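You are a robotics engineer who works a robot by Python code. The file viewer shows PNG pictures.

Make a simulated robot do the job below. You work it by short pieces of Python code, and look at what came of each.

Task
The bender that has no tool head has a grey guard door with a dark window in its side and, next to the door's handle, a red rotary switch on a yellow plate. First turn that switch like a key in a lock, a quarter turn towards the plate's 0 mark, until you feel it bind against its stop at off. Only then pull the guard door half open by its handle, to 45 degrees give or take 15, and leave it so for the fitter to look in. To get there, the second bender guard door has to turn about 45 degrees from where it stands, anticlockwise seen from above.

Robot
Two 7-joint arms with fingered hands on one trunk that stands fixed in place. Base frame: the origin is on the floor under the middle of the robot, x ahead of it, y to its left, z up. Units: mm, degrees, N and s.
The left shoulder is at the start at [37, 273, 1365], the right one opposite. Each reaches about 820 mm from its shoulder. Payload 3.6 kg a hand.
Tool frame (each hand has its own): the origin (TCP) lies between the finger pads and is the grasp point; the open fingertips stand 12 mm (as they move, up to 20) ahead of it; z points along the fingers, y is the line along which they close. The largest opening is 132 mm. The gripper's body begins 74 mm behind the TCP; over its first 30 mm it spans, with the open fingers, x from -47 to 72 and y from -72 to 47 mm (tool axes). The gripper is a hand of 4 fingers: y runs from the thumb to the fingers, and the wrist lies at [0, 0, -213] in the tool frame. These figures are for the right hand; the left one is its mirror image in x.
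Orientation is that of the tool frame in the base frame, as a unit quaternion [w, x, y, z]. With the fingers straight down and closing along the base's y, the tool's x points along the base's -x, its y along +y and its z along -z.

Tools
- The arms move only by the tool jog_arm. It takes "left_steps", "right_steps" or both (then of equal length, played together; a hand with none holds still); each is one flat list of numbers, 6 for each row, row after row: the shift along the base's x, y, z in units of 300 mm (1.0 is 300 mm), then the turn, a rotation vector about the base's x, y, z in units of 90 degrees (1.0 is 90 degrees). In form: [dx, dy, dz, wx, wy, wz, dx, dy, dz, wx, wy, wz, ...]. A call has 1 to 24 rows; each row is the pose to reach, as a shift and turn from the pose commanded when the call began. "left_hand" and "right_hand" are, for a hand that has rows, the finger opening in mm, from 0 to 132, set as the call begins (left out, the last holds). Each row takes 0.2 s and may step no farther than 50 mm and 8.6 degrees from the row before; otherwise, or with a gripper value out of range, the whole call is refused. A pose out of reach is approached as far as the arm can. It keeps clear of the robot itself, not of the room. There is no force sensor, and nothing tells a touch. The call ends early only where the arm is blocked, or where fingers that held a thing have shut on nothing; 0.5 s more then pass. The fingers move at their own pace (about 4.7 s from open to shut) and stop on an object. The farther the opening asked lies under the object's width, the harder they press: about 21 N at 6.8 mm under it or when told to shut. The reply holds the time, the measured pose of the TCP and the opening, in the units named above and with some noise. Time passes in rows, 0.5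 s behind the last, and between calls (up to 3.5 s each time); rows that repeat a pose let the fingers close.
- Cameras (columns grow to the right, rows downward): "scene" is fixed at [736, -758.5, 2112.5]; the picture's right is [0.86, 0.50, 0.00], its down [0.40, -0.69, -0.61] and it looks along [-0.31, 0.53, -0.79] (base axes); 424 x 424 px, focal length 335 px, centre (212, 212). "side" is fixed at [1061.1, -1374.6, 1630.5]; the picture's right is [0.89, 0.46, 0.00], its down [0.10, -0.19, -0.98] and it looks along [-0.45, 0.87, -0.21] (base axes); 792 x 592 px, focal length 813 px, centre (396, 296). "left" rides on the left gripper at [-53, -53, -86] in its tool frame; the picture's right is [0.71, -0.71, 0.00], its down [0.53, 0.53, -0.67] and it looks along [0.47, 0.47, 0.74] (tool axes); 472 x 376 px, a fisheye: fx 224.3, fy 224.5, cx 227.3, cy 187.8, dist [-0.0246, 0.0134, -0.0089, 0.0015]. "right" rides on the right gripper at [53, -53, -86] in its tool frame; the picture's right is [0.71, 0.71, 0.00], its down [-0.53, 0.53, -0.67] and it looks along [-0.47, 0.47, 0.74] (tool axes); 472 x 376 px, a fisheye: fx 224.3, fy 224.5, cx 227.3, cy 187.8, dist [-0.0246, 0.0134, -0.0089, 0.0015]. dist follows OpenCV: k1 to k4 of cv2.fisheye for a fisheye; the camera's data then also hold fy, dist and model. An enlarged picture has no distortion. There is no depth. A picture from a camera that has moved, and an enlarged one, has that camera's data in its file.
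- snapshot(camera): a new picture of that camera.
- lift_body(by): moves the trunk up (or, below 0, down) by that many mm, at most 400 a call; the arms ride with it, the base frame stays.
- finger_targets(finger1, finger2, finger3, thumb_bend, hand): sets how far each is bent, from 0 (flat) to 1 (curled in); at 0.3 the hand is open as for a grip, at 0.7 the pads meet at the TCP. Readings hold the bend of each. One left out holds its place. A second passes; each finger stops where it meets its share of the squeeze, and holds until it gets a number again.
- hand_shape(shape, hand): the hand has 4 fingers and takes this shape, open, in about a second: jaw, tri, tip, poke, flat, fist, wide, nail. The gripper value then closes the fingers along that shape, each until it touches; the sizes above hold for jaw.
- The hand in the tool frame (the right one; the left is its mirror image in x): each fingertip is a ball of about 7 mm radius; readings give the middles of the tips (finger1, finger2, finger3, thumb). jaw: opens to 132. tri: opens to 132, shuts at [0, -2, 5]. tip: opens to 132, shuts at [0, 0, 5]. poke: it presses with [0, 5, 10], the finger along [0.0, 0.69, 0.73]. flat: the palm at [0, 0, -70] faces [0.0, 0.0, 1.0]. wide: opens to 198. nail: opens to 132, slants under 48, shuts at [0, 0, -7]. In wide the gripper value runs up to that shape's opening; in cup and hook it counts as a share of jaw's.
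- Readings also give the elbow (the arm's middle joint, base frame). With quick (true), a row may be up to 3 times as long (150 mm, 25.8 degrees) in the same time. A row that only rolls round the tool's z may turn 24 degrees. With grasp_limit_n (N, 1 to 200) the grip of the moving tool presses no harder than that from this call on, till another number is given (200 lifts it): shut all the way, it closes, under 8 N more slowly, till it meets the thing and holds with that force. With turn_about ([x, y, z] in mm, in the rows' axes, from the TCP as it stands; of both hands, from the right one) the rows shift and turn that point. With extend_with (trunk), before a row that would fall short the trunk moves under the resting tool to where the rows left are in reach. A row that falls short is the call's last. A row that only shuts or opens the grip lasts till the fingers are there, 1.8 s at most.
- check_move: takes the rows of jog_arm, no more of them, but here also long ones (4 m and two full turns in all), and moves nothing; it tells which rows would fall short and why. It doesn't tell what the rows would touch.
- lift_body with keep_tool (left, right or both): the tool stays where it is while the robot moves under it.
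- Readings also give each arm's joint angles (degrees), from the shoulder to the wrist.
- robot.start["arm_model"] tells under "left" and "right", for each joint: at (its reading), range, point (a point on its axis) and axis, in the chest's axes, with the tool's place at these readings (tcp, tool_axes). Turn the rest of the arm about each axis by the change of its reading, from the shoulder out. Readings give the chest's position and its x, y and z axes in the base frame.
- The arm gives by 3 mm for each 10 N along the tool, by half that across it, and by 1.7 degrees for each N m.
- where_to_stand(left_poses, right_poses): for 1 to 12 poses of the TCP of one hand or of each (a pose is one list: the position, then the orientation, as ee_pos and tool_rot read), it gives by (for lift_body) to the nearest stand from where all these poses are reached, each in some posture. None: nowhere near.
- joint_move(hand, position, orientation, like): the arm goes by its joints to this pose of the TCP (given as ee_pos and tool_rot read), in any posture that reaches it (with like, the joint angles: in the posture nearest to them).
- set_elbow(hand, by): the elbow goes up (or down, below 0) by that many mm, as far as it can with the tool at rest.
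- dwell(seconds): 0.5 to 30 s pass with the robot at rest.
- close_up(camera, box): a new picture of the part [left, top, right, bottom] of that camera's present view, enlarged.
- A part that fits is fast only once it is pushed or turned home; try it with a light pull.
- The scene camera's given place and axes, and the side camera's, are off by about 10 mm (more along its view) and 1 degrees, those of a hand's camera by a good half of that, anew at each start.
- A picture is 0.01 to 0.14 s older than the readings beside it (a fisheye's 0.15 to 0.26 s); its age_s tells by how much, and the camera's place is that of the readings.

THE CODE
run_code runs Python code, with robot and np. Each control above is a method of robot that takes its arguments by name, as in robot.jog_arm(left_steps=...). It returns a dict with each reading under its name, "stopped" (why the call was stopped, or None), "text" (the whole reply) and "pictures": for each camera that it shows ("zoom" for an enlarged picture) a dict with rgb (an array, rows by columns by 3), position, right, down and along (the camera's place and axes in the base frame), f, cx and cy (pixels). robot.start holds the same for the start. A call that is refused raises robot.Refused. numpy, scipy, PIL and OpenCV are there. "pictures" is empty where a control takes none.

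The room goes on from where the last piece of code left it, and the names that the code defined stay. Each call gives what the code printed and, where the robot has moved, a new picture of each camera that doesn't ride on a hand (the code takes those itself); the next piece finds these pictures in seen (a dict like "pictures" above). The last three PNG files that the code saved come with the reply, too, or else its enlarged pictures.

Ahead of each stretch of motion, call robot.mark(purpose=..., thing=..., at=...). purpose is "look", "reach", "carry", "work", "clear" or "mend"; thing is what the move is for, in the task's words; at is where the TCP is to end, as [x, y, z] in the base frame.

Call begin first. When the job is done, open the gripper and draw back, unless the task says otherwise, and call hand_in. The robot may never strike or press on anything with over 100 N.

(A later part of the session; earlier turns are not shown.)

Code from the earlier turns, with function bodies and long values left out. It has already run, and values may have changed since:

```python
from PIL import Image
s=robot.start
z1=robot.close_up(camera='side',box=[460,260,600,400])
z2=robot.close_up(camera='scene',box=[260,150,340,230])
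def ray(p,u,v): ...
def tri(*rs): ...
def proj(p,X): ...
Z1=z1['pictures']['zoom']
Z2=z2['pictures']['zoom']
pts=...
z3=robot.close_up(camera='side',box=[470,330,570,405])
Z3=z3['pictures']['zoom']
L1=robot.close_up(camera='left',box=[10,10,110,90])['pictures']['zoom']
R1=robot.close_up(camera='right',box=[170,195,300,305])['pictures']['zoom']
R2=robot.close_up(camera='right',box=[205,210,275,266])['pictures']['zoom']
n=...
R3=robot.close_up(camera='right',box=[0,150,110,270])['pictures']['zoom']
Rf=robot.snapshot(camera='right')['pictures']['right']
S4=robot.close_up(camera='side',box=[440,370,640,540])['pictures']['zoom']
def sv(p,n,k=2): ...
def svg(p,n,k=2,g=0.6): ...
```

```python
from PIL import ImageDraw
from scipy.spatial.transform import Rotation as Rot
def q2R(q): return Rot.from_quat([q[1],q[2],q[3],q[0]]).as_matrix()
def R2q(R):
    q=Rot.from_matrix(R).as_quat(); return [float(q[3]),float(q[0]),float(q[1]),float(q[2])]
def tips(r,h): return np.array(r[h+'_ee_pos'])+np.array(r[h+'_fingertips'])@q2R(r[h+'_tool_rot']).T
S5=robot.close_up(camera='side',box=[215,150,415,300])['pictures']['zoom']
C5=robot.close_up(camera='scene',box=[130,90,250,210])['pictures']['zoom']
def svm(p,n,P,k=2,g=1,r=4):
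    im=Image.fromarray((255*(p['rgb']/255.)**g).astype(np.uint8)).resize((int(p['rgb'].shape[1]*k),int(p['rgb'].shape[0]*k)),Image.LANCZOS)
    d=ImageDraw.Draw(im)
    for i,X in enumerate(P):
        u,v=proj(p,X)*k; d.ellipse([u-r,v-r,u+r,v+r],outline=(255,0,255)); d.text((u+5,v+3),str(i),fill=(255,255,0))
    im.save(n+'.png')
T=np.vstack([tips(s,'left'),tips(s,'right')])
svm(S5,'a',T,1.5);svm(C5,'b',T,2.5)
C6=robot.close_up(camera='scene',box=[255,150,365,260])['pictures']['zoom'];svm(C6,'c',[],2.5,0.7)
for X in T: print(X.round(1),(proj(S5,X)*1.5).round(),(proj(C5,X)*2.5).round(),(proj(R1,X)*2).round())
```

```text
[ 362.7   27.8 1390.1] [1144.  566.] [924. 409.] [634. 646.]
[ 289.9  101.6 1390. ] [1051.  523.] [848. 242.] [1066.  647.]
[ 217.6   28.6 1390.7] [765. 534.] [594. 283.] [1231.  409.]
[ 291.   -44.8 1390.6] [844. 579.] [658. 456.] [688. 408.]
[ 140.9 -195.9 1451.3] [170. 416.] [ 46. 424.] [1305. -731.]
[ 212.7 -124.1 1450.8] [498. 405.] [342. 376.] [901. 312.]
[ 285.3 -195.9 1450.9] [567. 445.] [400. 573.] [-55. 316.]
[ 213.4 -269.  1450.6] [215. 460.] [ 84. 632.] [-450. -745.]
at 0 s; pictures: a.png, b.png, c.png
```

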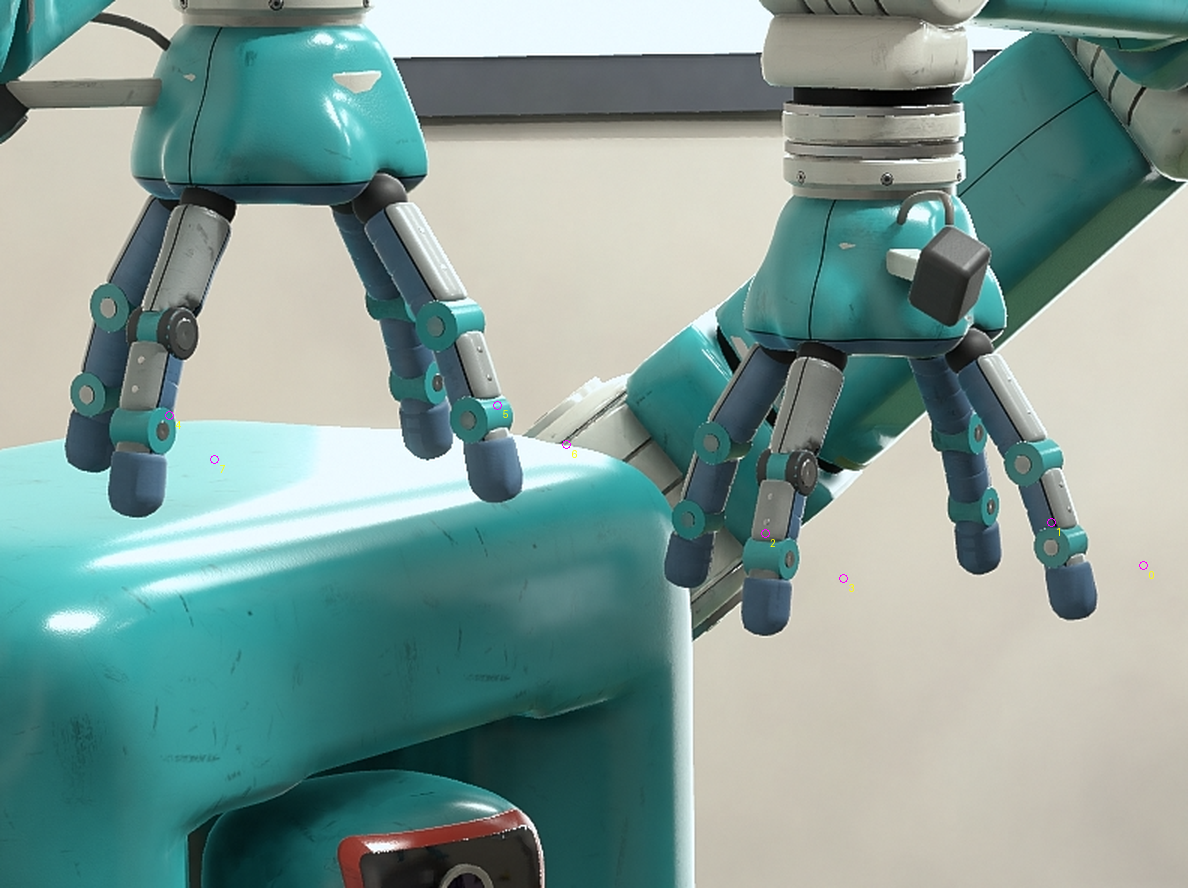

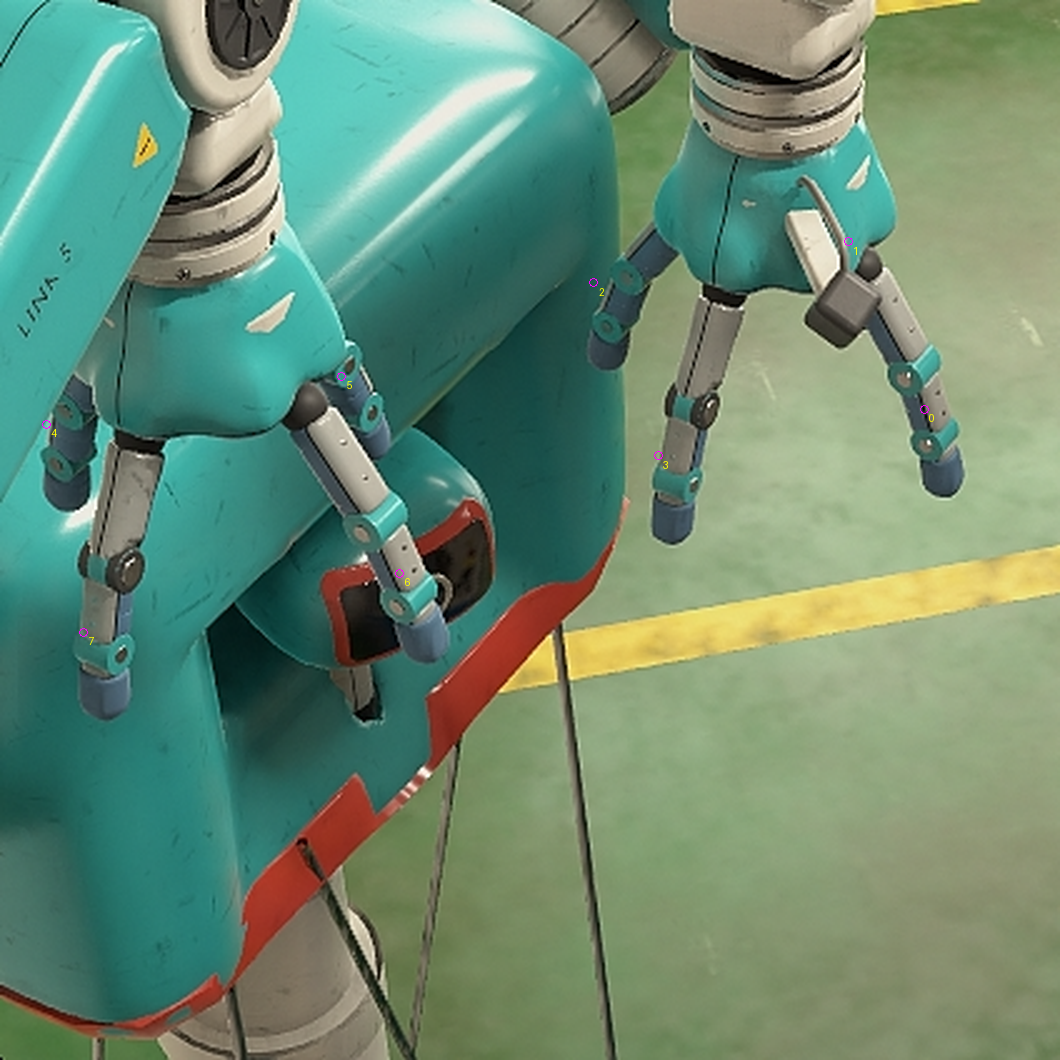

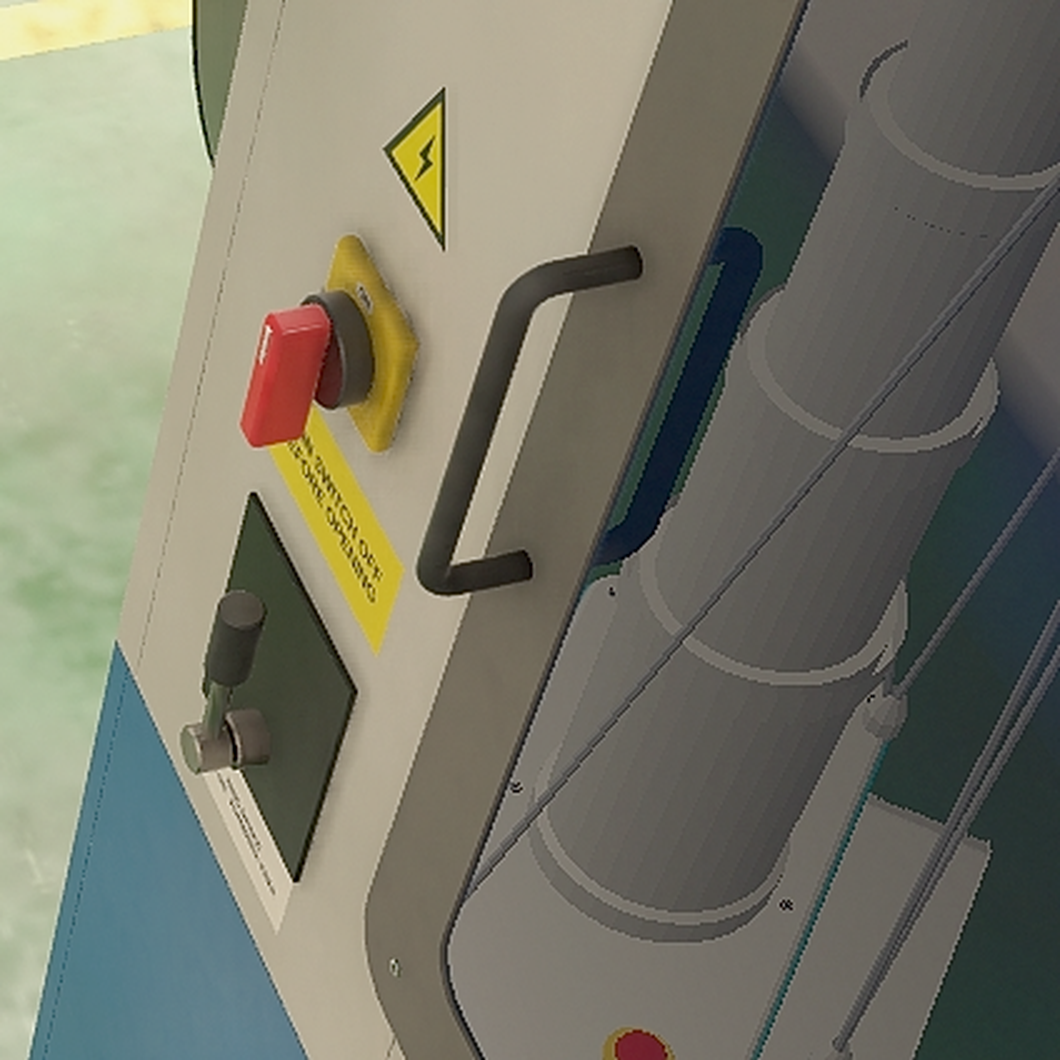

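```python
from scipy.optimize import least_squares
Lf=s['pictures']['left'];S0=s['pictures']['side'];C0=s['pictures']['scene']
print([ (proj(Lf,X)*2).round() for X in T[:4]],[(proj(Rf,X)*3).round() for X in T[4:]])
obs=[] # cam, pic, scale, name, uv, sigma px (scaled)
def add(cam,p,k,sig,**kw):
    for n,uv in kw.items(): obs.append((cam,p,k,n,np.array(uv,float),sig))
add('side',S5,1.5,4,T0=(1073,598),T1=(979,555),T2=(687,568),T3=(765,614),T4=(89,450),T5=(428,437),T6=(496,478),T7=(136,493))
add('scene',C5,2.5,4,T0=(942,477),T2=(607,351),T3=(672,524),T4=(66,489),T6=(426,640),T7=(104,697))
add('right',R1,2,6,T0=(644,648),T3=(703,412))
add('right',Rf,3,6,T6=(485,718),T5=(908,718),T4=(1050,302),T7=(358,297))
add('left',Lf,2,5,T0=(246,163),T3=(745,178),T1=(333,482),T2=(636,480))
add('left',L1,2,2.5,tT=(32,712),tL=(424,835),tR=(219,571),ON=(520,721),O=(633,807),wT=(640,720),wB=(679,720),lTR=(586,520),lBR=(686,552),lTL=(758,875),lBL=(814,860),scr=(735,339))
add('right',R1,2,1.5,tT=(492,663),scr=(209,29))
add('right',R2,2,2,tL=(584,822),tR=(312,822),ON=(440,590),O=(556,485),wT=(445,463),wB=(442,392),lTR=(174,276),lBR=(181,102),lTL=(676,276),lBL=(654,102))
add('side',Z1,1,1.5,tT=(321,153),tL=(291,258),tR=(345,287))
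add('side',Z3,1,2,ON=(288,152),wT=(148,191),wB=(146,263))
add('side',S4,1.5,2,lTL=(365,80),lTR=(508,178),lBR=(503,324),lBL=(361,214),scr=(583,678),blue=(257,703))
add('scene',C6,2.5,2,tT=(445,86),tL=(383,149),tR=(445,251),ON=(364,297),wT=(268,326),wB=(261,362),lTR=(405,571),lBR=(379,655),scr=(395,967),blue=(116,639))
add('right',Rf,3,2,blue=(810,496))
add('side',S0,1,0.7,scr2=(553,142.5),top=(486.5,63))
add('scene',C0,3,2,scr2=(1042,328),top=(948,2))
add('side',Z1,1,3,hT=(459,107),hB=(444,458))
add('scene',C6,2.5,4,hT=(634,261),hB=(524,564))
add('right',R1,2,4,hT=(120,791),hB=(171,417))
add('right',R3,2,1.5,scr3=(530,333),blue2=(472,256))
add('right',Rf,3,2,floor=(761,313))
add('scene',C0,3,3,floor=(762,850))
cams=['side','scene','left','right']
def corr(p,c):
    q=dict(p);A=np.array([p['right'],p['down'],p['along']]).T
    A2=A@Rot.from_rotvec(np.radians(c[3:])).as_matrix()
    q['position']=p['position']+A@c[:3];q['right'],q['down'],q['along']=A2.T
    return q
known={'T%d'%i:T[i] for i in range(8)}
def BA(x0=None):
    global CC,PP,n,tt,dpl
    names=sorted({o[3] for o in obs if o[3] not in known})
    P0=[]
    for nm in names:
        rs=[ray(o[1],*(o[4]/o[2])) for o in obs if o[3]==nm]
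        if len(rs)>1: P0.append(tri(*rs)[0])
        else:
            o_,d=rs[0];nn=np.array([.707,.707,0]);P0.append(o_+d*(490-o_@nn)/(d@nn))
    x0=np.r_[np.zeros(24),45,490,np.ravel(P0)]
    def un(x): return {c:x[6*i:6*i+6] for i,c in enumerate(cams)},x[24],x[25],dict(zip(names,x[26:].reshape(-1,3)))
    def res(x):
        C,a,d,P=un(x);r=[]
        for cam,p,k,nm,uv,sig in obs:
            r+=list((proj(corr(p,C[cam]),known[nm] if nm in known else P[nm])*k-uv)/sig)
        for c in cams:
            r+=list(C[c]/(np.array([10,10,15,1,1,1])*(1 if c in('side','scene') else .5)))
        nn=np.array([np.cos(np.radians(a)),np.sin(np.radians(a)),0]);t=np.array([nn[1],-nn[0],0])
        for nm in('tT','tL','tR','lTR','lBR','lTL','lBL'): r.append((P[nm]@nn-d)/.3)
        for nm in('blue','blue2','top','floor'): r.append((P[nm]@nn-d)/2)
        r+=[(P['tL'][2]-P['tR'][2])/.2,(P['lTL'][2]-P['lTR'][2])/.2,(P['lBL'][2]-P['lBR'][2])/.2,(P['scr'][2]-P['scr3'][2])/.5,(P['blue'][2]-P['blue2'][2])/.5,(P['scr']-P['scr3'])@nn/.5,P['floor'][2]/3]
        r+=list((P['scr']-P['scr2'])[:2]/.5)+[(P['blue']-P['top'])@t/2,(P['blue']-P['floor'])@t/2]
        return np.array(r)
    sol=least_squares(res,x0,loss='soft_l1',x_scale='jac')
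    CC,a,dpl,PP=un(sol.x);n=np.array([np.cos(np.radians(a)),np.sin(np.radians(a)),0]);tt=np.array([n[1],-n[0],0])
    r=res(sol.x);print('rms',np.sqrt(np.mean(r**2)),'angle',a,'d',dpl)
    for i,o in enumerate(obs):
        if np.abs(r[2*i:2*i+2]).max()>2: print('  big',o[0],o[3],r[2*i:2*i+2].round(1))
    for c in cams: print(c,CC[c].round(2))
    for k,v in PP.items(): print(k,v.round(1),' t,out',round(v@tt,1),round(dpl-v@n,1))
BA()
```

```text
[array([222., 179.]), array([308., 468.]), array([595., 469.]), array([681., 177.])] [array([1034.,  267.]), array([902., 695.]), array([471., 697.]), array([341., 261.])]
rms 0.5961052468639639 angle 44.96335270458109 d 519.1911708102729
  big scene top [-3.6 -3.5]
side [ 2.21 -3.95  3.13  0.25  0.79  0.08]
scene [-3.61 -2.83 -0.32  1.1  -0.12 -0.13]
left [-11.07  -1.28   9.07   0.51  -0.31   0.3 ]
right [-2.48 -6.05 -2.19 -0.56 -0.11  0.04]
O [ 524.5  196.  1149.7]  t,out 231.9 9.6
ON [ 544.2  175.6 1178.3]  t,out 260.3 10.1
blue [441.2 292.  757.9]  t,out 105.2 0.7
blue2 [1413.8 -681.1  757.9]  t,out 1481.0 0.1
floor [442.  293.2   0.6]  t,out 104.9 -0.7
hB [ 648.    75.3 1179.4]  t,out 404.6 7.5
hT [ 648.2   76.1 1339.8]  t,out 404.2 6.8
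lBL [ 505.8  228.3 1020.7]  t,out 195.9 -0.0
lBR [ 597.1  136.9 1020.7]  t,out 325.0 -0.0
lTL [ 505.7  228.4 1079.9]  t,out 195.8 -0.0
lTR [ 597.1  136.9 1079.9]  t,out 325.1 -0.0
scr [654.7  67.  915.4]  t,out 415.2 8.6
scr2 [ 654.7   67.  1600.1]  t,out 415.2 8.6
scr3 [1255.3 -534.4  915.5]  t,out 1265.2 8.6
tL [ 530.2  203.8 1229.8]  t,out 230.4 0.0
tR [ 572.2  161.7 1229.9]  t,out 289.9 0.0
tT [ 551.2  182.8 1289.2]  t,out 260.2 0.1
top [ 443.5  291.7 1754.9]  t,out 107.0 -0.7
wB [ 516.1  147.4 1151.9]  t,out 260.4 49.9
wT [ 516.   147.4 1171.3]  t,out 260.3 49.9
at 0 s; pictures: none, as the robot has not moved
```

```python
up=np.array([0,0,1.])
def W(t,out,z): return tt*t+n*(dpl-out)+up*z
def toW(X): return np.array([X@tt,dpl-X@n,X[2]])
def hit(cam,p,k,uv,t=None,out=None):
    o,d=ray(corr(p,CC[cam]),uv[0]/k,uv[1]/k)
    l=(t-o@tt)/(d@tt) if t is not None else (dpl-out-o@n)/(d@n)
    return toW(o+l*d).round(1)
print('knob front',[hit('right',R2,2,uv,out=48) for uv in[(403,300),(471,300),(435,236),(444,474)]])
print('knob side',[hit('side',Z3,1,uv,t=267.3) for uv in[(243,185),(238,432),(160,440),(160,180)]])
print('hub',[hit('right',R2,2,uv,out=24) for uv in[(337,455),(540,455)]])
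print('bar',[hit('side',Z1,1,uv,t=404.4) for uv in[(357,280),(383,280),(420,110),(410,461)]],[hit('scene',C6,2.5,uv,t=404.4) for uv in[(461,420),(495,420)]])
print('bar R',[hit('right',R1,2,uv,out=48) for uv in[(112,600),(146,600)]])
for o_ in(4,8,12): print('hinge',[hit('right',R3,2,uv,out=o_) for uv in[(376,421),(441,374)]])
print('door edge',[hit('right',R1,2,uv,out=8) for uv in[(208,600),(262,100)]])
P=[W(260.3+a,o,z) for a in(-7,7) for o in(25,50) for z in(1105,1175)]+[W(404.4,48,z) for z in(1180,1220,1260,1300,1340)]
svm(corr(Z1,CC['side']),'a',P,1.5);svm(corr(R1,CC['right']),'b',P,2);svm(corr(C6,CC['scene']),'c',P,2.5)
```

```text
knob front [array([ 268.4,   48. , 1124.8]), array([ 252.5,   48. , 1124.8]), array([ 260.2,   48. , 1105.7]), array([ 260.6,   48. , 1172.8])]
knob side [array([ 267.3,   26.1, 1172.7]), array([ 267.3,   25.5, 1105.7]), array([ 267.3,   47.8, 1105.8]), array([ 267.3,   49.8, 1176.2])]
hub [array([ 283.9,   24. , 1151.3]), array([ 236.6,   24. , 1151.2])]
bar [array([ 404.4,   53.6, 1265.1]), array([ 404.4,   40.9, 1264.1]), array([ 404.4,   25.8, 1339.4]), array([ 404.4,   24.2, 1179.5])] [array([ 404.4,   54.6, 1273.5]), array([ 404.4,   40.8, 1269.6])]
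bar R [array([ 409.7,   48. , 1285.5]), array([ 396.5,   48. , 1285.5])]
hinge [array([1318.5,    4. , 1043.9]), array([1314.3,    4. ,  976.9])]
hinge [array([1311.5,    8. , 1047.3]), array([1307.3,    8. ,  980.8])]
hinge [array([1304.4,   12. , 1050.8]), array([1300.3,   12. ,  984.6])]
door edge [array([ 378.2,    8. , 1266.6]), array([378.6,   8. , 974.5])]
at 0 s; pictures: a.png, b.png, c.png
```

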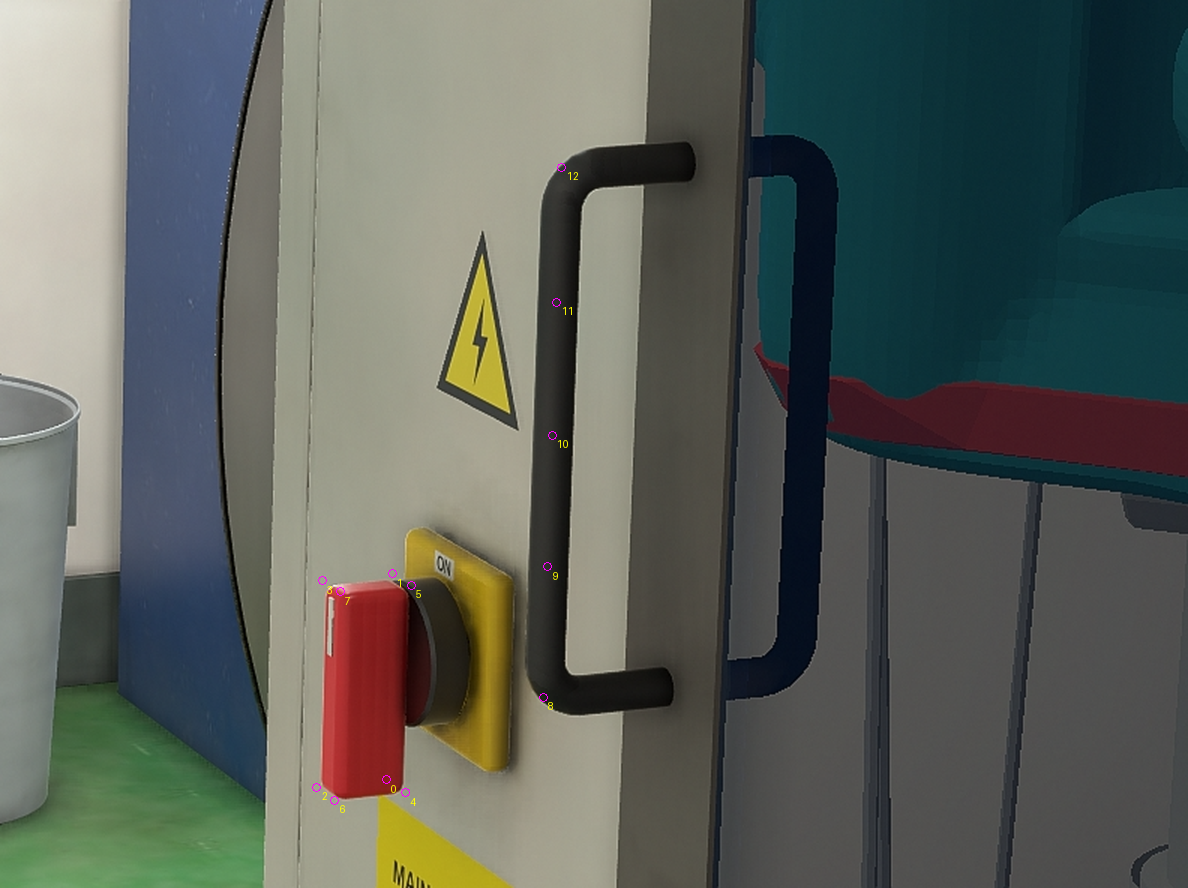

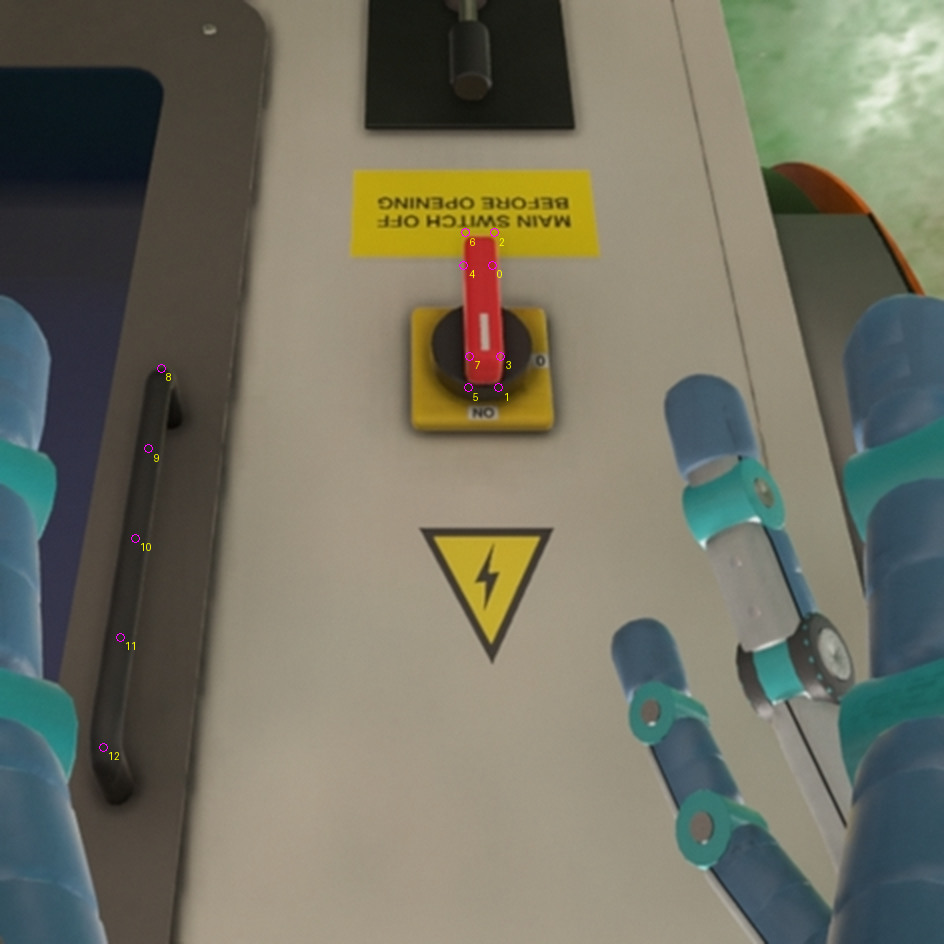

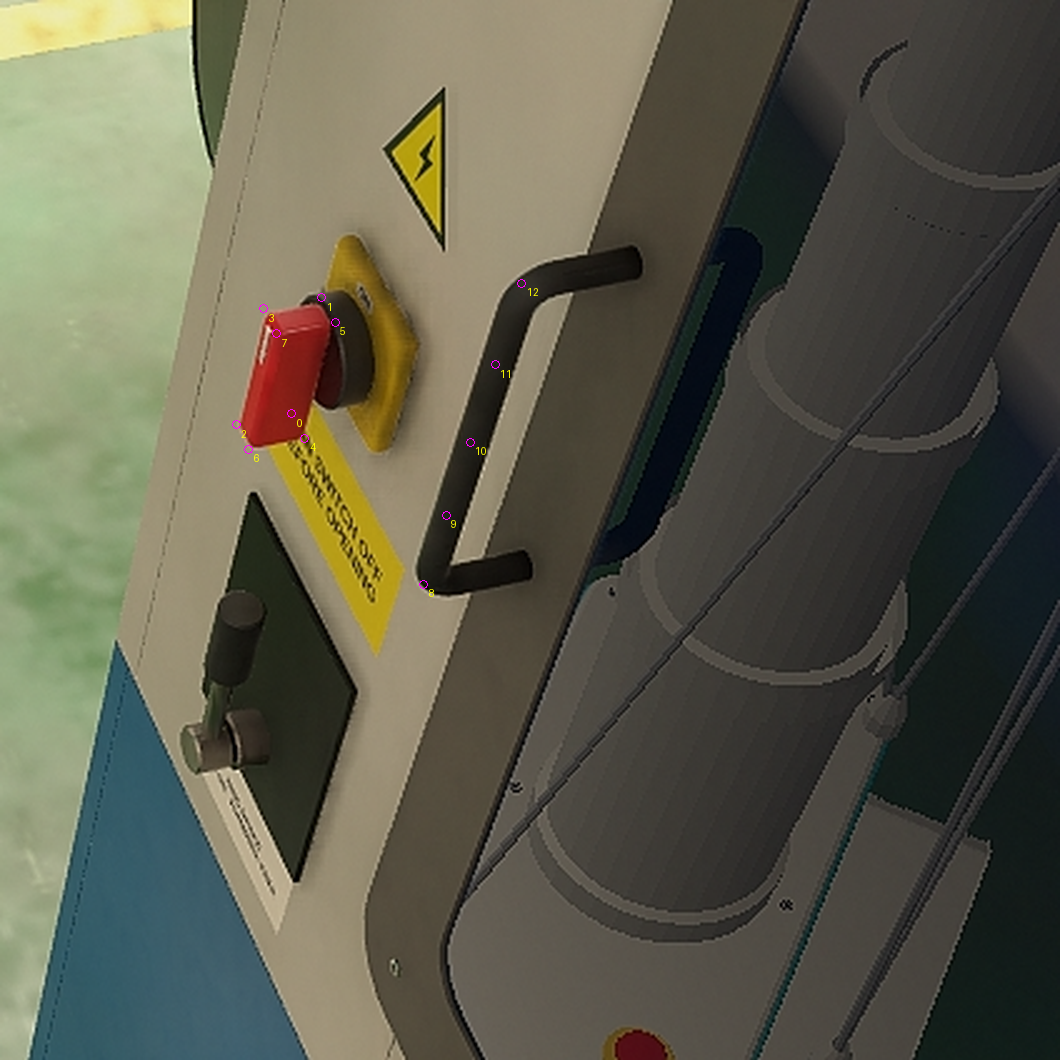

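```python
AM=s['arm_model']
def fk(h,q,r=s):
    m=AM[h];Rm=np.eye(3);p=np.zeros(3);pts=[];axs=[]
    for i in range(7):
        a=np.array(m['axis'][i]);a=a/np.linalg.norm(a);c=np.array(m['point'][i])
        pts.append(Rm@c+p);axs.append(Rm@a)
        Ri=Rot.from_rotvec(a*np.radians(q[i]-m['at'][i])).as_matrix()
        p=Rm@(c-Ri@c)+p;Rm=Rm@Ri
    A=np.array(r['chest axes']).T;o=np.array(r['chest position'])
    return A@(Rm@np.array(m['tcp'])+p)+o,A@Rm@np.array(m['tool_axes']).T,np.array(pts)@A.T+o,np.array(axs)@A.T
def sim(h,q,poses,r=s,show=1):
    q=np.array(q,float)
    for k,(p,R) in enumerate(poses):
        for it in range(60):
            x,Rm,pts,axs=fk(h,q,r)
            e=np.r_[(p-x)/300,Rot.from_matrix(R@Rm.T).as_rotvec()]
            if np.linalg.norm(e)<1e-4:break
            J=np.vstack([np.cross(axs,x-pts).T/300,axs.T])
            dq=J.T@np.linalg.solve(J@J.T+1e-3*np.eye(6),e);q+=np.degrees(dq*min(1,.05/np.abs(dq).max()))
        if k%show==0 or k==len(poses)-1: print(k,p.round(),q.round(),'elbow',pts[3].round(),'wrist',pts[5].round(),round(np.linalg.norm(e),3))
    return q
def rv(ax,deg): return Rot.from_rotvec(np.array(ax,float)/np.linalg.norm(ax)*np.radians(deg)).as_matrix()
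def rows(p0,R0,poses):
    out=[]
    for p,R in poses: out+=list((p-p0)/300)+list(np.degrees(Rot.from_matrix(R@R0.T).as_rotvec())/90)
    return [float(v) for v in out]
def steps(p0,R0,poses):
    a=[(p0,R0)]+list(poses)
    return [(round(np.linalg.norm(b[0]-c[0])),round(np.degrees(Rot.from_matrix(b[1]@c[1].T).magnitude()),1)) for b,c in zip(a[1:],a[:-1])]
def slerp(R0,R1,u): return Rot.from_rotvec(Rot.from_matrix(R1@R0.T).as_rotvec()*u).as_matrix()@R0
p0=np.array(s['right_ee_pos']);R0=q2R(s['right_tool_rot'])
def Rhand(z,camdir):
    z=np.array(z,float);c=np.array(camdir,float);e=np.cross(z,c)  # c=(x-y)/r2, e=(x+y)/r2
    return np.array([(c+e)/2**.5,(e-c)/2**.5,z]).T
Rs=Rhand(n,-up);print(np.linalg.det(Rs),np.degrees(Rot.from_matrix(Rs@R0.T).as_rotvec()))
SW=lambda o:W(260.3,o,1150.0)
HG=W(1307,8,1270);BAR=W(403.6,47.5,1270)
def doorpose(al,th,depth=8):
    b=HG+rv(up,al)@(BAR-HG);R=rv(up,th-45)@rv(-n,90)@Rs
    return b+R[:,2]*depth,R
def bez(P,u):
    P=[np.array(p,float) for p in P]
    while len(P)>1: P=[a*(1-u)+b*u for a,b in zip(P[:-1],P[1:])]
    return P[0]
ctrl=[p0,[380,-230,1440],[400,-130,1190],SW(130)]
route=[(bez(ctrl,u),slerp(R0,Rs,u)) for u in np.linspace(0,1,7)[1:]]+[(SW(45),Rs)]+[(SW(45),rv(-n,a)@Rs) for a in(48,96)]+[(SW(95),rv(-n,92)@Rs),doorpose(0,30,-45),doorpose(0,30)]+[doorpose(a,30+a/3) for a in(8,15,23,30,38,45)]+[doorpose(45,45,-50)]
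print(len(route))
sim('right',s['right_joint angles'],route)
c=robot.check_move(right_steps=rows(p0,R0,route));print(c['text'])
```

```text
0.9999999999999999 [ 6.37215405e+01 -6.36722647e+01  3.48839673e-02]
19
0 [ 285. -202. 1430.] [ 107.   75.  -46.  121.  129. -102.   -7.] elbow [ 210. -495. 1503.] wrist [ 246. -241. 1636.] 0.0
1 [ 338. -186. 1378.] [ 94.  81. -45. 131. 113. -82. -10.] elbow [ 198. -525. 1463.] wrist [ 263. -261. 1563.] 0.0
2 [ 377. -148. 1312.] [ 80.  79. -49. 141.  86. -61.  -1.] elbow [ 208. -534. 1419.] wrist [ 270. -254. 1463.] 0.0
3 [ 406.  -89. 1244.] [ 64.  64. -56. 144.  41. -57.  15.] elbow [ 254. -507. 1326.] wrist [ 276. -219. 1350.] 0.0
4 [ 432.   -9. 1185.] [ 49.  43. -63. 132.   3. -52.  18.] elbow [ 265. -440. 1199.] wrist [ 287. -155. 1241.] 0.0
5 [ 459.   91. 1150.] [ 38.  19. -62. 108. -29. -37.  23.] elbow [ 238. -337. 1107.] wrist [ 309.  -60. 1150.] 0.0
6 [ 519.  151. 1150.] [ 46.   8. -59.  87. -30. -29.  27.] elbow [ 265. -269. 1127.] wrist [ 369.    0. 1150.] 0.0
7 [ 519.  151. 1150.] [ 59.  14. -75.  87. -35. -38.   4.] elbow [ 309. -280. 1185.] wrist [ 369.    0. 1150.] 0.0
8 [ 519.  151. 1150.] [ 73.  16. -91.  87. -35. -47. -25.] elbow [ 338. -269. 1251.] wrist [ 369.    0. 1150.] 0.0
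9 [ 484.  116. 1150.] [ 70.  22. -92. 100. -35. -53. -26.] elbow [ 335. -309. 1244.] wrist [ 333.  -35. 1150.] 0.0
10 [ 580.   25. 1270.] [ 82.  36. -84. 105. -14. -56. -30.] elbow [ 343. -359. 1333.] wrist [ 396.  -81. 1270.] 0.0
11 [ 626.   52. 1270.] [ 83.  29. -84.  90. -14. -48. -29.] elbow [ 350. -323. 1330.] wrist [ 441.  -55. 1270.] 0.0
12 [ 547.  -47. 1270.] [ 78.  51. -84. 119. -18. -53. -29.] elbow [ 311. -437. 1339.] wrist [ 368. -161. 1270.] 0.0
13 [ 490. -141. 1270.] [ 70.  72. -83. 135. -28. -45. -23.] elbow [ 231. -527. 1354.] wrist [ 316. -263. 1270.] 0.0
14 [ 439. -256. 1270.] [ 52.  99. -75. 139. -63. -30.  12.] elbow [  99. -583. 1396.] wrist [ 271. -386. 1270.] 0.0
15 [ 409. -362. 1270.] [  44.  115.  -77.  129. -111.  -40.   61.] elbow [  30. -575. 1447.] wrist [ 246. -499. 1270.] 0.0
16 [ 390. -487. 1270.] [  38.  118.  -80.  106. -131.  -62.   86.] elbow [  19. -571. 1456.] wrist [ 233. -631. 1270.] 0.0
17 [ 388. -597. 1270.] [  36.  109.  -81.   75. -139.  -82.  101.] elbow [  49. -584. 1417.] wrist [ 237. -747. 1270.] 0.0
18 [ 346. -638. 1270.] [  32.  108.  -85.   65. -136.  -93.  101.] elbow [  46. -586. 1413.] wrist [ 196. -788. 1270.] 0.0
every row is in reach
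right fingertips at the last pose, as now bent (base frame): [[386.0, -670.0, 1221.0], [314.0, -598.0, 1221.0], [314.0, -598.0, 1323.0], [386.0, -671.0, 1323.0]]
at 0 s; pictures: scene, side
```

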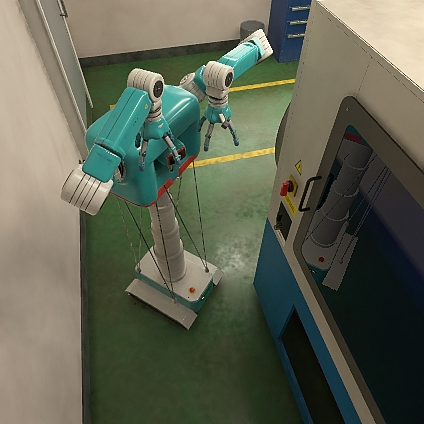

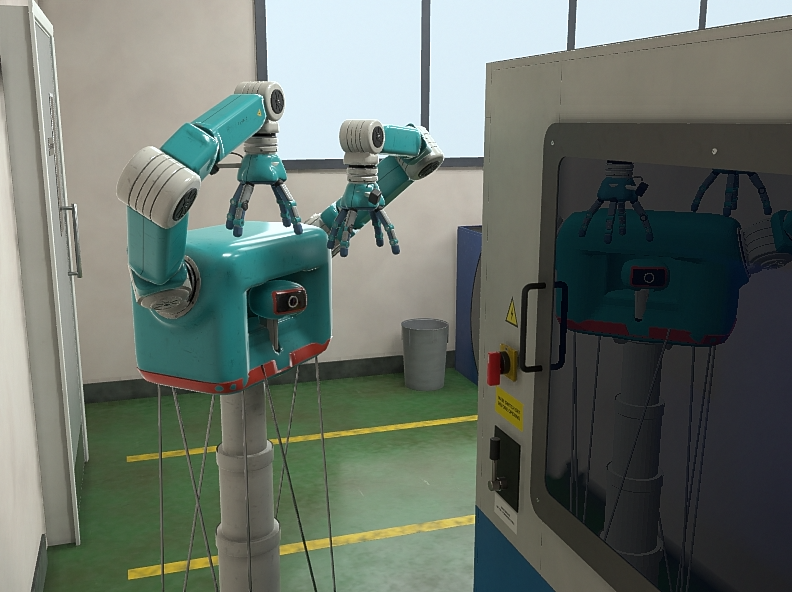

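```python
def floorhit(cam,p,k,uv):
    o,d=ray(corr(p,CC[cam]),uv[0]/k,uv[1]/k);X=o-d*o[2]/d[2];return X.round(),round(X@n)
print(floorhit('scene',C0,3,(274,1265)),floorhit('scene',C0,3,(263,700)),floorhit('right',R3,2,(553,168)),floorhit('right',R3,2,(415,2)))
def ease(N,a=.25,b=.25):
    x=np.linspace(0,1,1001);v=np.minimum(1,np.minimum((x+.02)/max(a,1e-6),(1.02-x)/max(b,1e-6)));c=np.r_[0,np.cumsum(v[1:])];return np.interp(np.linspace(0,1,N+1)[1:],x,c/c[-1])
ctrl=[p0,[390,-200,1410],[410,5,1150],SW(105)]
ap=[(bez(ctrl,u),slerp(R0,Rs,u)) for u in ease(16)]
print(steps(p0,R0,ap))
sim('right',s['right_joint angles'],ap)
for p,R in ap:
    seg=[p+R@np.array(v) for v in([60,0,5],[0,60,5],[-60,0,5],[0,-60,5],[45,0,-70],[0,45,-70],[-45,0,-70],[0,-45,-70],[0,0,-150],[0,0,-213])]
    print(round(min(np.linalg.norm(a-b) for a in seg for b in T[:4])),end=' ')
c=robot.check_move(right_steps=rows(p0,R0,ap));print(c['text'])
```

```text
(array([  49., -881.,    0.]), -588) (array([-841.,   29.,    0.]), -575) (array([2161., -991.,    0.]), 829) (array([ 1890., -1254.,     0.]), 451)
[(9, np.float64(1.5)), (19, np.float64(3.3)), (29, np.float64(5.0)), (39, np.float64(6.7)), (43, np.float64(7.1)), (45, np.float64(7.1)), (47, np.float64(7.1)), (48, np.float64(7.1)), (48, np.float64(7.1)), (47, np.float64(7.1)), (44, np.float64(7.1)), (41, np.float64(7.1)), (34, np.float64(6.7)), (23, np.float64(5.0)), (14, np.float64(3.2)), (6, np.float64(1.4))]
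0 [ 222. -196. 1453.] [ 117.   68.  -49.  118.  144. -111.    4.] elbow [ 219. -459. 1539.] wrist [ 218. -200. 1666.] 0.0
1 [ 240. -195. 1447.] [ 115.   69.  -48.  118.  139. -109.    1.] elbow [ 221. -466. 1530.] wrist [ 227. -207. 1659.] 0.0
2 [ 266. -190. 1434.] [ 111.   71.  -48.  120.  133. -105.   -2.] elbow [ 222. -475. 1517.] wrist [ 240. -216. 1644.] 0.0
3 [ 296. -179. 1412.] [106.  72. -47. 123. 125. -97.  -4.] elbow [ 225. -485. 1500.] wrist [ 253. -221. 1616.] 0.0
4 [ 324. -162. 1384.] [101.  72. -48. 127. 116. -88.  -4.] elbow [ 230. -492. 1481.] wrist [ 263. -222. 1579.] 0.0
5 [ 348. -139. 1353.] [ 95.  71. -50. 132. 105. -79.  -2.] elbow [ 240. -494. 1461.] wrist [ 271. -216. 1536.] 0.0
6 [ 368. -113. 1319.] [ 90.  68. -53. 136.  90. -71.   4.] elbow [ 255. -490. 1438.] wrist [ 276. -205. 1487.] 0.0
7 [ 386.  -84. 1285.] [ 85.  63. -58. 139.  72. -66.  11.] elbow [ 275. -478. 1406.] wrist [ 280. -190. 1436.] 0.0
8 [ 402.  -53. 1253.] [ 78.  57. -62. 139.  52. -64.  18.] elbow [ 295. -460. 1363.] wrist [ 283. -171. 1383.] 0.0
9 [ 417.  -20. 1222.] [ 71.  49. -66. 136.  33. -63.  21.] elbow [ 308. -438. 1312.] wrist [ 287. -150. 1331.] 0.0
10 [ 430.   12. 1195.] [ 64.  42. -69. 131.  16. -60.  23.] elbow [ 309. -414. 1260.] wrist [ 292. -126. 1280.] 0.0
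11 [ 444.   44. 1173.] [ 58.  34. -70. 124.   1. -55.  25.] elbow [ 302. -389. 1214.] wrist [ 299. -101. 1233.] 0.0
12 [ 457.   72. 1158.] [ 52.  28. -70. 116. -13. -49.  27.] elbow [ 290. -365. 1177.] wrist [ 308.  -76. 1194.] 0.0
13 [ 467.   92. 1152.] [ 49.  23. -69. 109. -22. -44.  30.] elbow [ 279. -345. 1153.] wrist [ 317.  -58. 1169.] 0.0
14 [ 474.  103. 1150.] [ 47.  20. -68. 104. -29. -40.  32.] elbow [ 271. -331. 1139.] wrist [ 323.  -47. 1156.] 0.0
15 [ 477.  109. 1150.] [ 46.  19. -67. 102. -32. -38.  34.] elbow [ 267. -325. 1134.] wrist [ 326.  -42. 1150.] 0.0
129 117 100 80 66 69 72 72 95 119 137 167 192 207 216 219 every row is in reach
right fingertips at the last pose, as now bent (base frame): [[444.0, 148.0, 1101.0], [444.0, 148.0, 1203.0], [516.0, 76.0, 1203.0], [517.0, 76.0, 1100.0]]
at 0 s; pictures: scene, side
```

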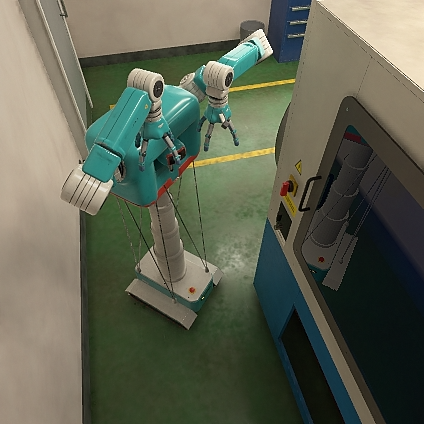

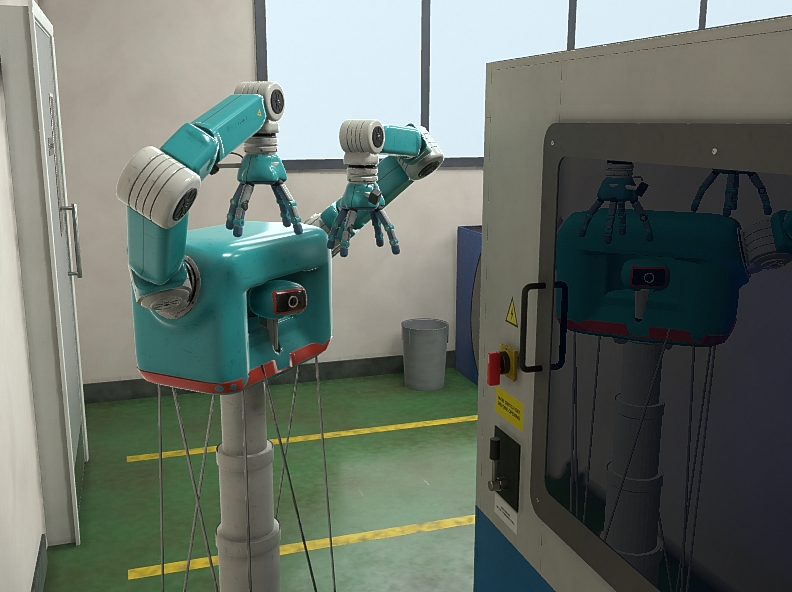

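```python
ctrl=[p0,[405,-225,1410],[412,5,1150],SW(100)]
ap=[(bez(ctrl,u),slerp(R0,Rs,u)) for u in ease(17)]
cmd=[p0,R0]
def show(r):
    p=np.array(r['right_ee_pos']);R=q2R(r['right_tool_rot'])
    print('t',r['t'],'stopped',r['stopped'],'pos',p,'W',toW(p).round(1),'err(tool)',(cmd[1].T@(p-cmd[0])).round(1),'roterr(tool)',np.degrees(Rot.from_matrix(cmd[1].T@R).as_rotvec()).round(2))
    print('  width',r['right_gripper_width'],'bend',r['right_bend'],'tips',r['right_fingertips'])
    print('  q',r['right_joint angles'],'elbow',r['right_elbow'],'chest',r['chest position'],'left',r['left_ee_pos'])
def go(poses,**kw):
    global cmd,last
    last=robot.jog_arm(right_steps=rows(cmd[0],cmd[1],poses),**kw)
    cmd=[poses[-1][0],poses[-1][1]];show(last);return last
print(steps(p0,R0,ap))
robot.mark(purpose='reach',thing='red rotary switch',at=[float(v) for v in SW(45)])
r=go(ap,right_hand=60)
print(r['text'])
Rg=robot.snapshot(camera='right')['pictures']['right']
Rz=robot.close_up(camera='right',box=[150,150,310,320])['pictures']['zoom']
Sz=robot.close_up(camera='side',box=[380,280,580,430])['pictures']['zoom']
P=[PP[k] for k in('ON','O','wT','wB','tT','tL','tR','lTL','lTR')]+list(tips(r,'right'))
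svm(corr(Rg,CC['right']),'a',P,2.5,.7);svm(corr(Rz,CC['right']),'b',P,2,.7);svm(corr(Sz,CC['side']),'c',P,1.5)
```

```text
[(9, np.float64(1.3)), (19, np.float64(2.9)), (27, np.float64(4.5)), (36, np.float64(6.1)), (40, np.float64(6.7)), (42, np.float64(6.7)), (44, np.float64(6.7)), (46, np.float64(6.7)), (46, np.float64(6.7)), (46, np.float64(6.7)), (45, np.float64(6.7)), (42, np.float64(6.7)), (39, np.float64(6.7)), (31, np.float64(6.1)), (21, np.float64(4.5)), (13, np.float64(2.9)), (6, np.float64(1.3))]
t 4.5 stopped None pos [ 480.4  112.1 1152.5] W [ 260.2  100.1 1152.5] err(tool) [-1.7  1.9 -0.1] roterr(tool) [ 0.11  0.35 -0.02]
  width 59.3 bend [0.52, 0.52, 0.52, 0.52] tips [[36.4, -0.7, 4.9], [1.0, 36.5, 4.7], [-37.3, -0.5, 4.6], [0.0, -35.9, 4.9]]
  q [45.5, 17.8, -65.3, 102.1, -29.4, -37.3, 30.4] elbow [265.8, -320.8, 1135.0] chest [2.1, -0.0, 1332.5] left [290.1, 28.4, 1395.2]
t: 4.5
left_ee_pos: [290.1, 28.4, 1395.2]
left_tool_rot: [-0.001, 0.0, 1.0, 0.0]
left_gripper_width: 132.2
left_shape: jaw
left_bend: [0.3, 0.3, 0.3, 0.3]
left_fingertips: [[-72.4, -0.3, 5.3], [0.4, 73.5, 5.5], [72.7, 0.5, 4.9], [-0.7, -72.9, 4.9]]
left_joint angles: [125.9, 40.7, -71.4, 100.8, -48.7, 94.6, 1.2]
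left_elbow: [272.1, 316.5, 1570.5]
right_ee_pos: [480.4, 112.1, 1152.5]
right_tool_rot: [0.498, -0.001, 0.709, 0.499]
right_gripper_width: 59.3
right_shape: jaw
right_bend: [0.52, 0.52, 0.52, 0.52]
right_fingertips: [[36.4, -0.7, 4.9], [1.0, 36.5, 4.7], [-37.3, -0.5, 4.6], [0.0, -35.9, 4.9]]
right_joint angles: [45.5, 17.8, -65.3, 102.1, -29.4, -37.3, 30.4]
right_elbow: [265.8, -320.8, 1135.0]
right joints allow a turn about the tool's z of: [130.0, -220.0]
trunk travel left (down, up): [-610.0, 66.0]
chest position: [2.1, -0.0, 1332.5]
chest axes: [[1.0, 0.0, -0.0019], [0.0, 1.0, 0.0], [0.0019, 0.0, 1.0]]
at 5 s; pictures: scene, side, a.png, b.png, c.png
```

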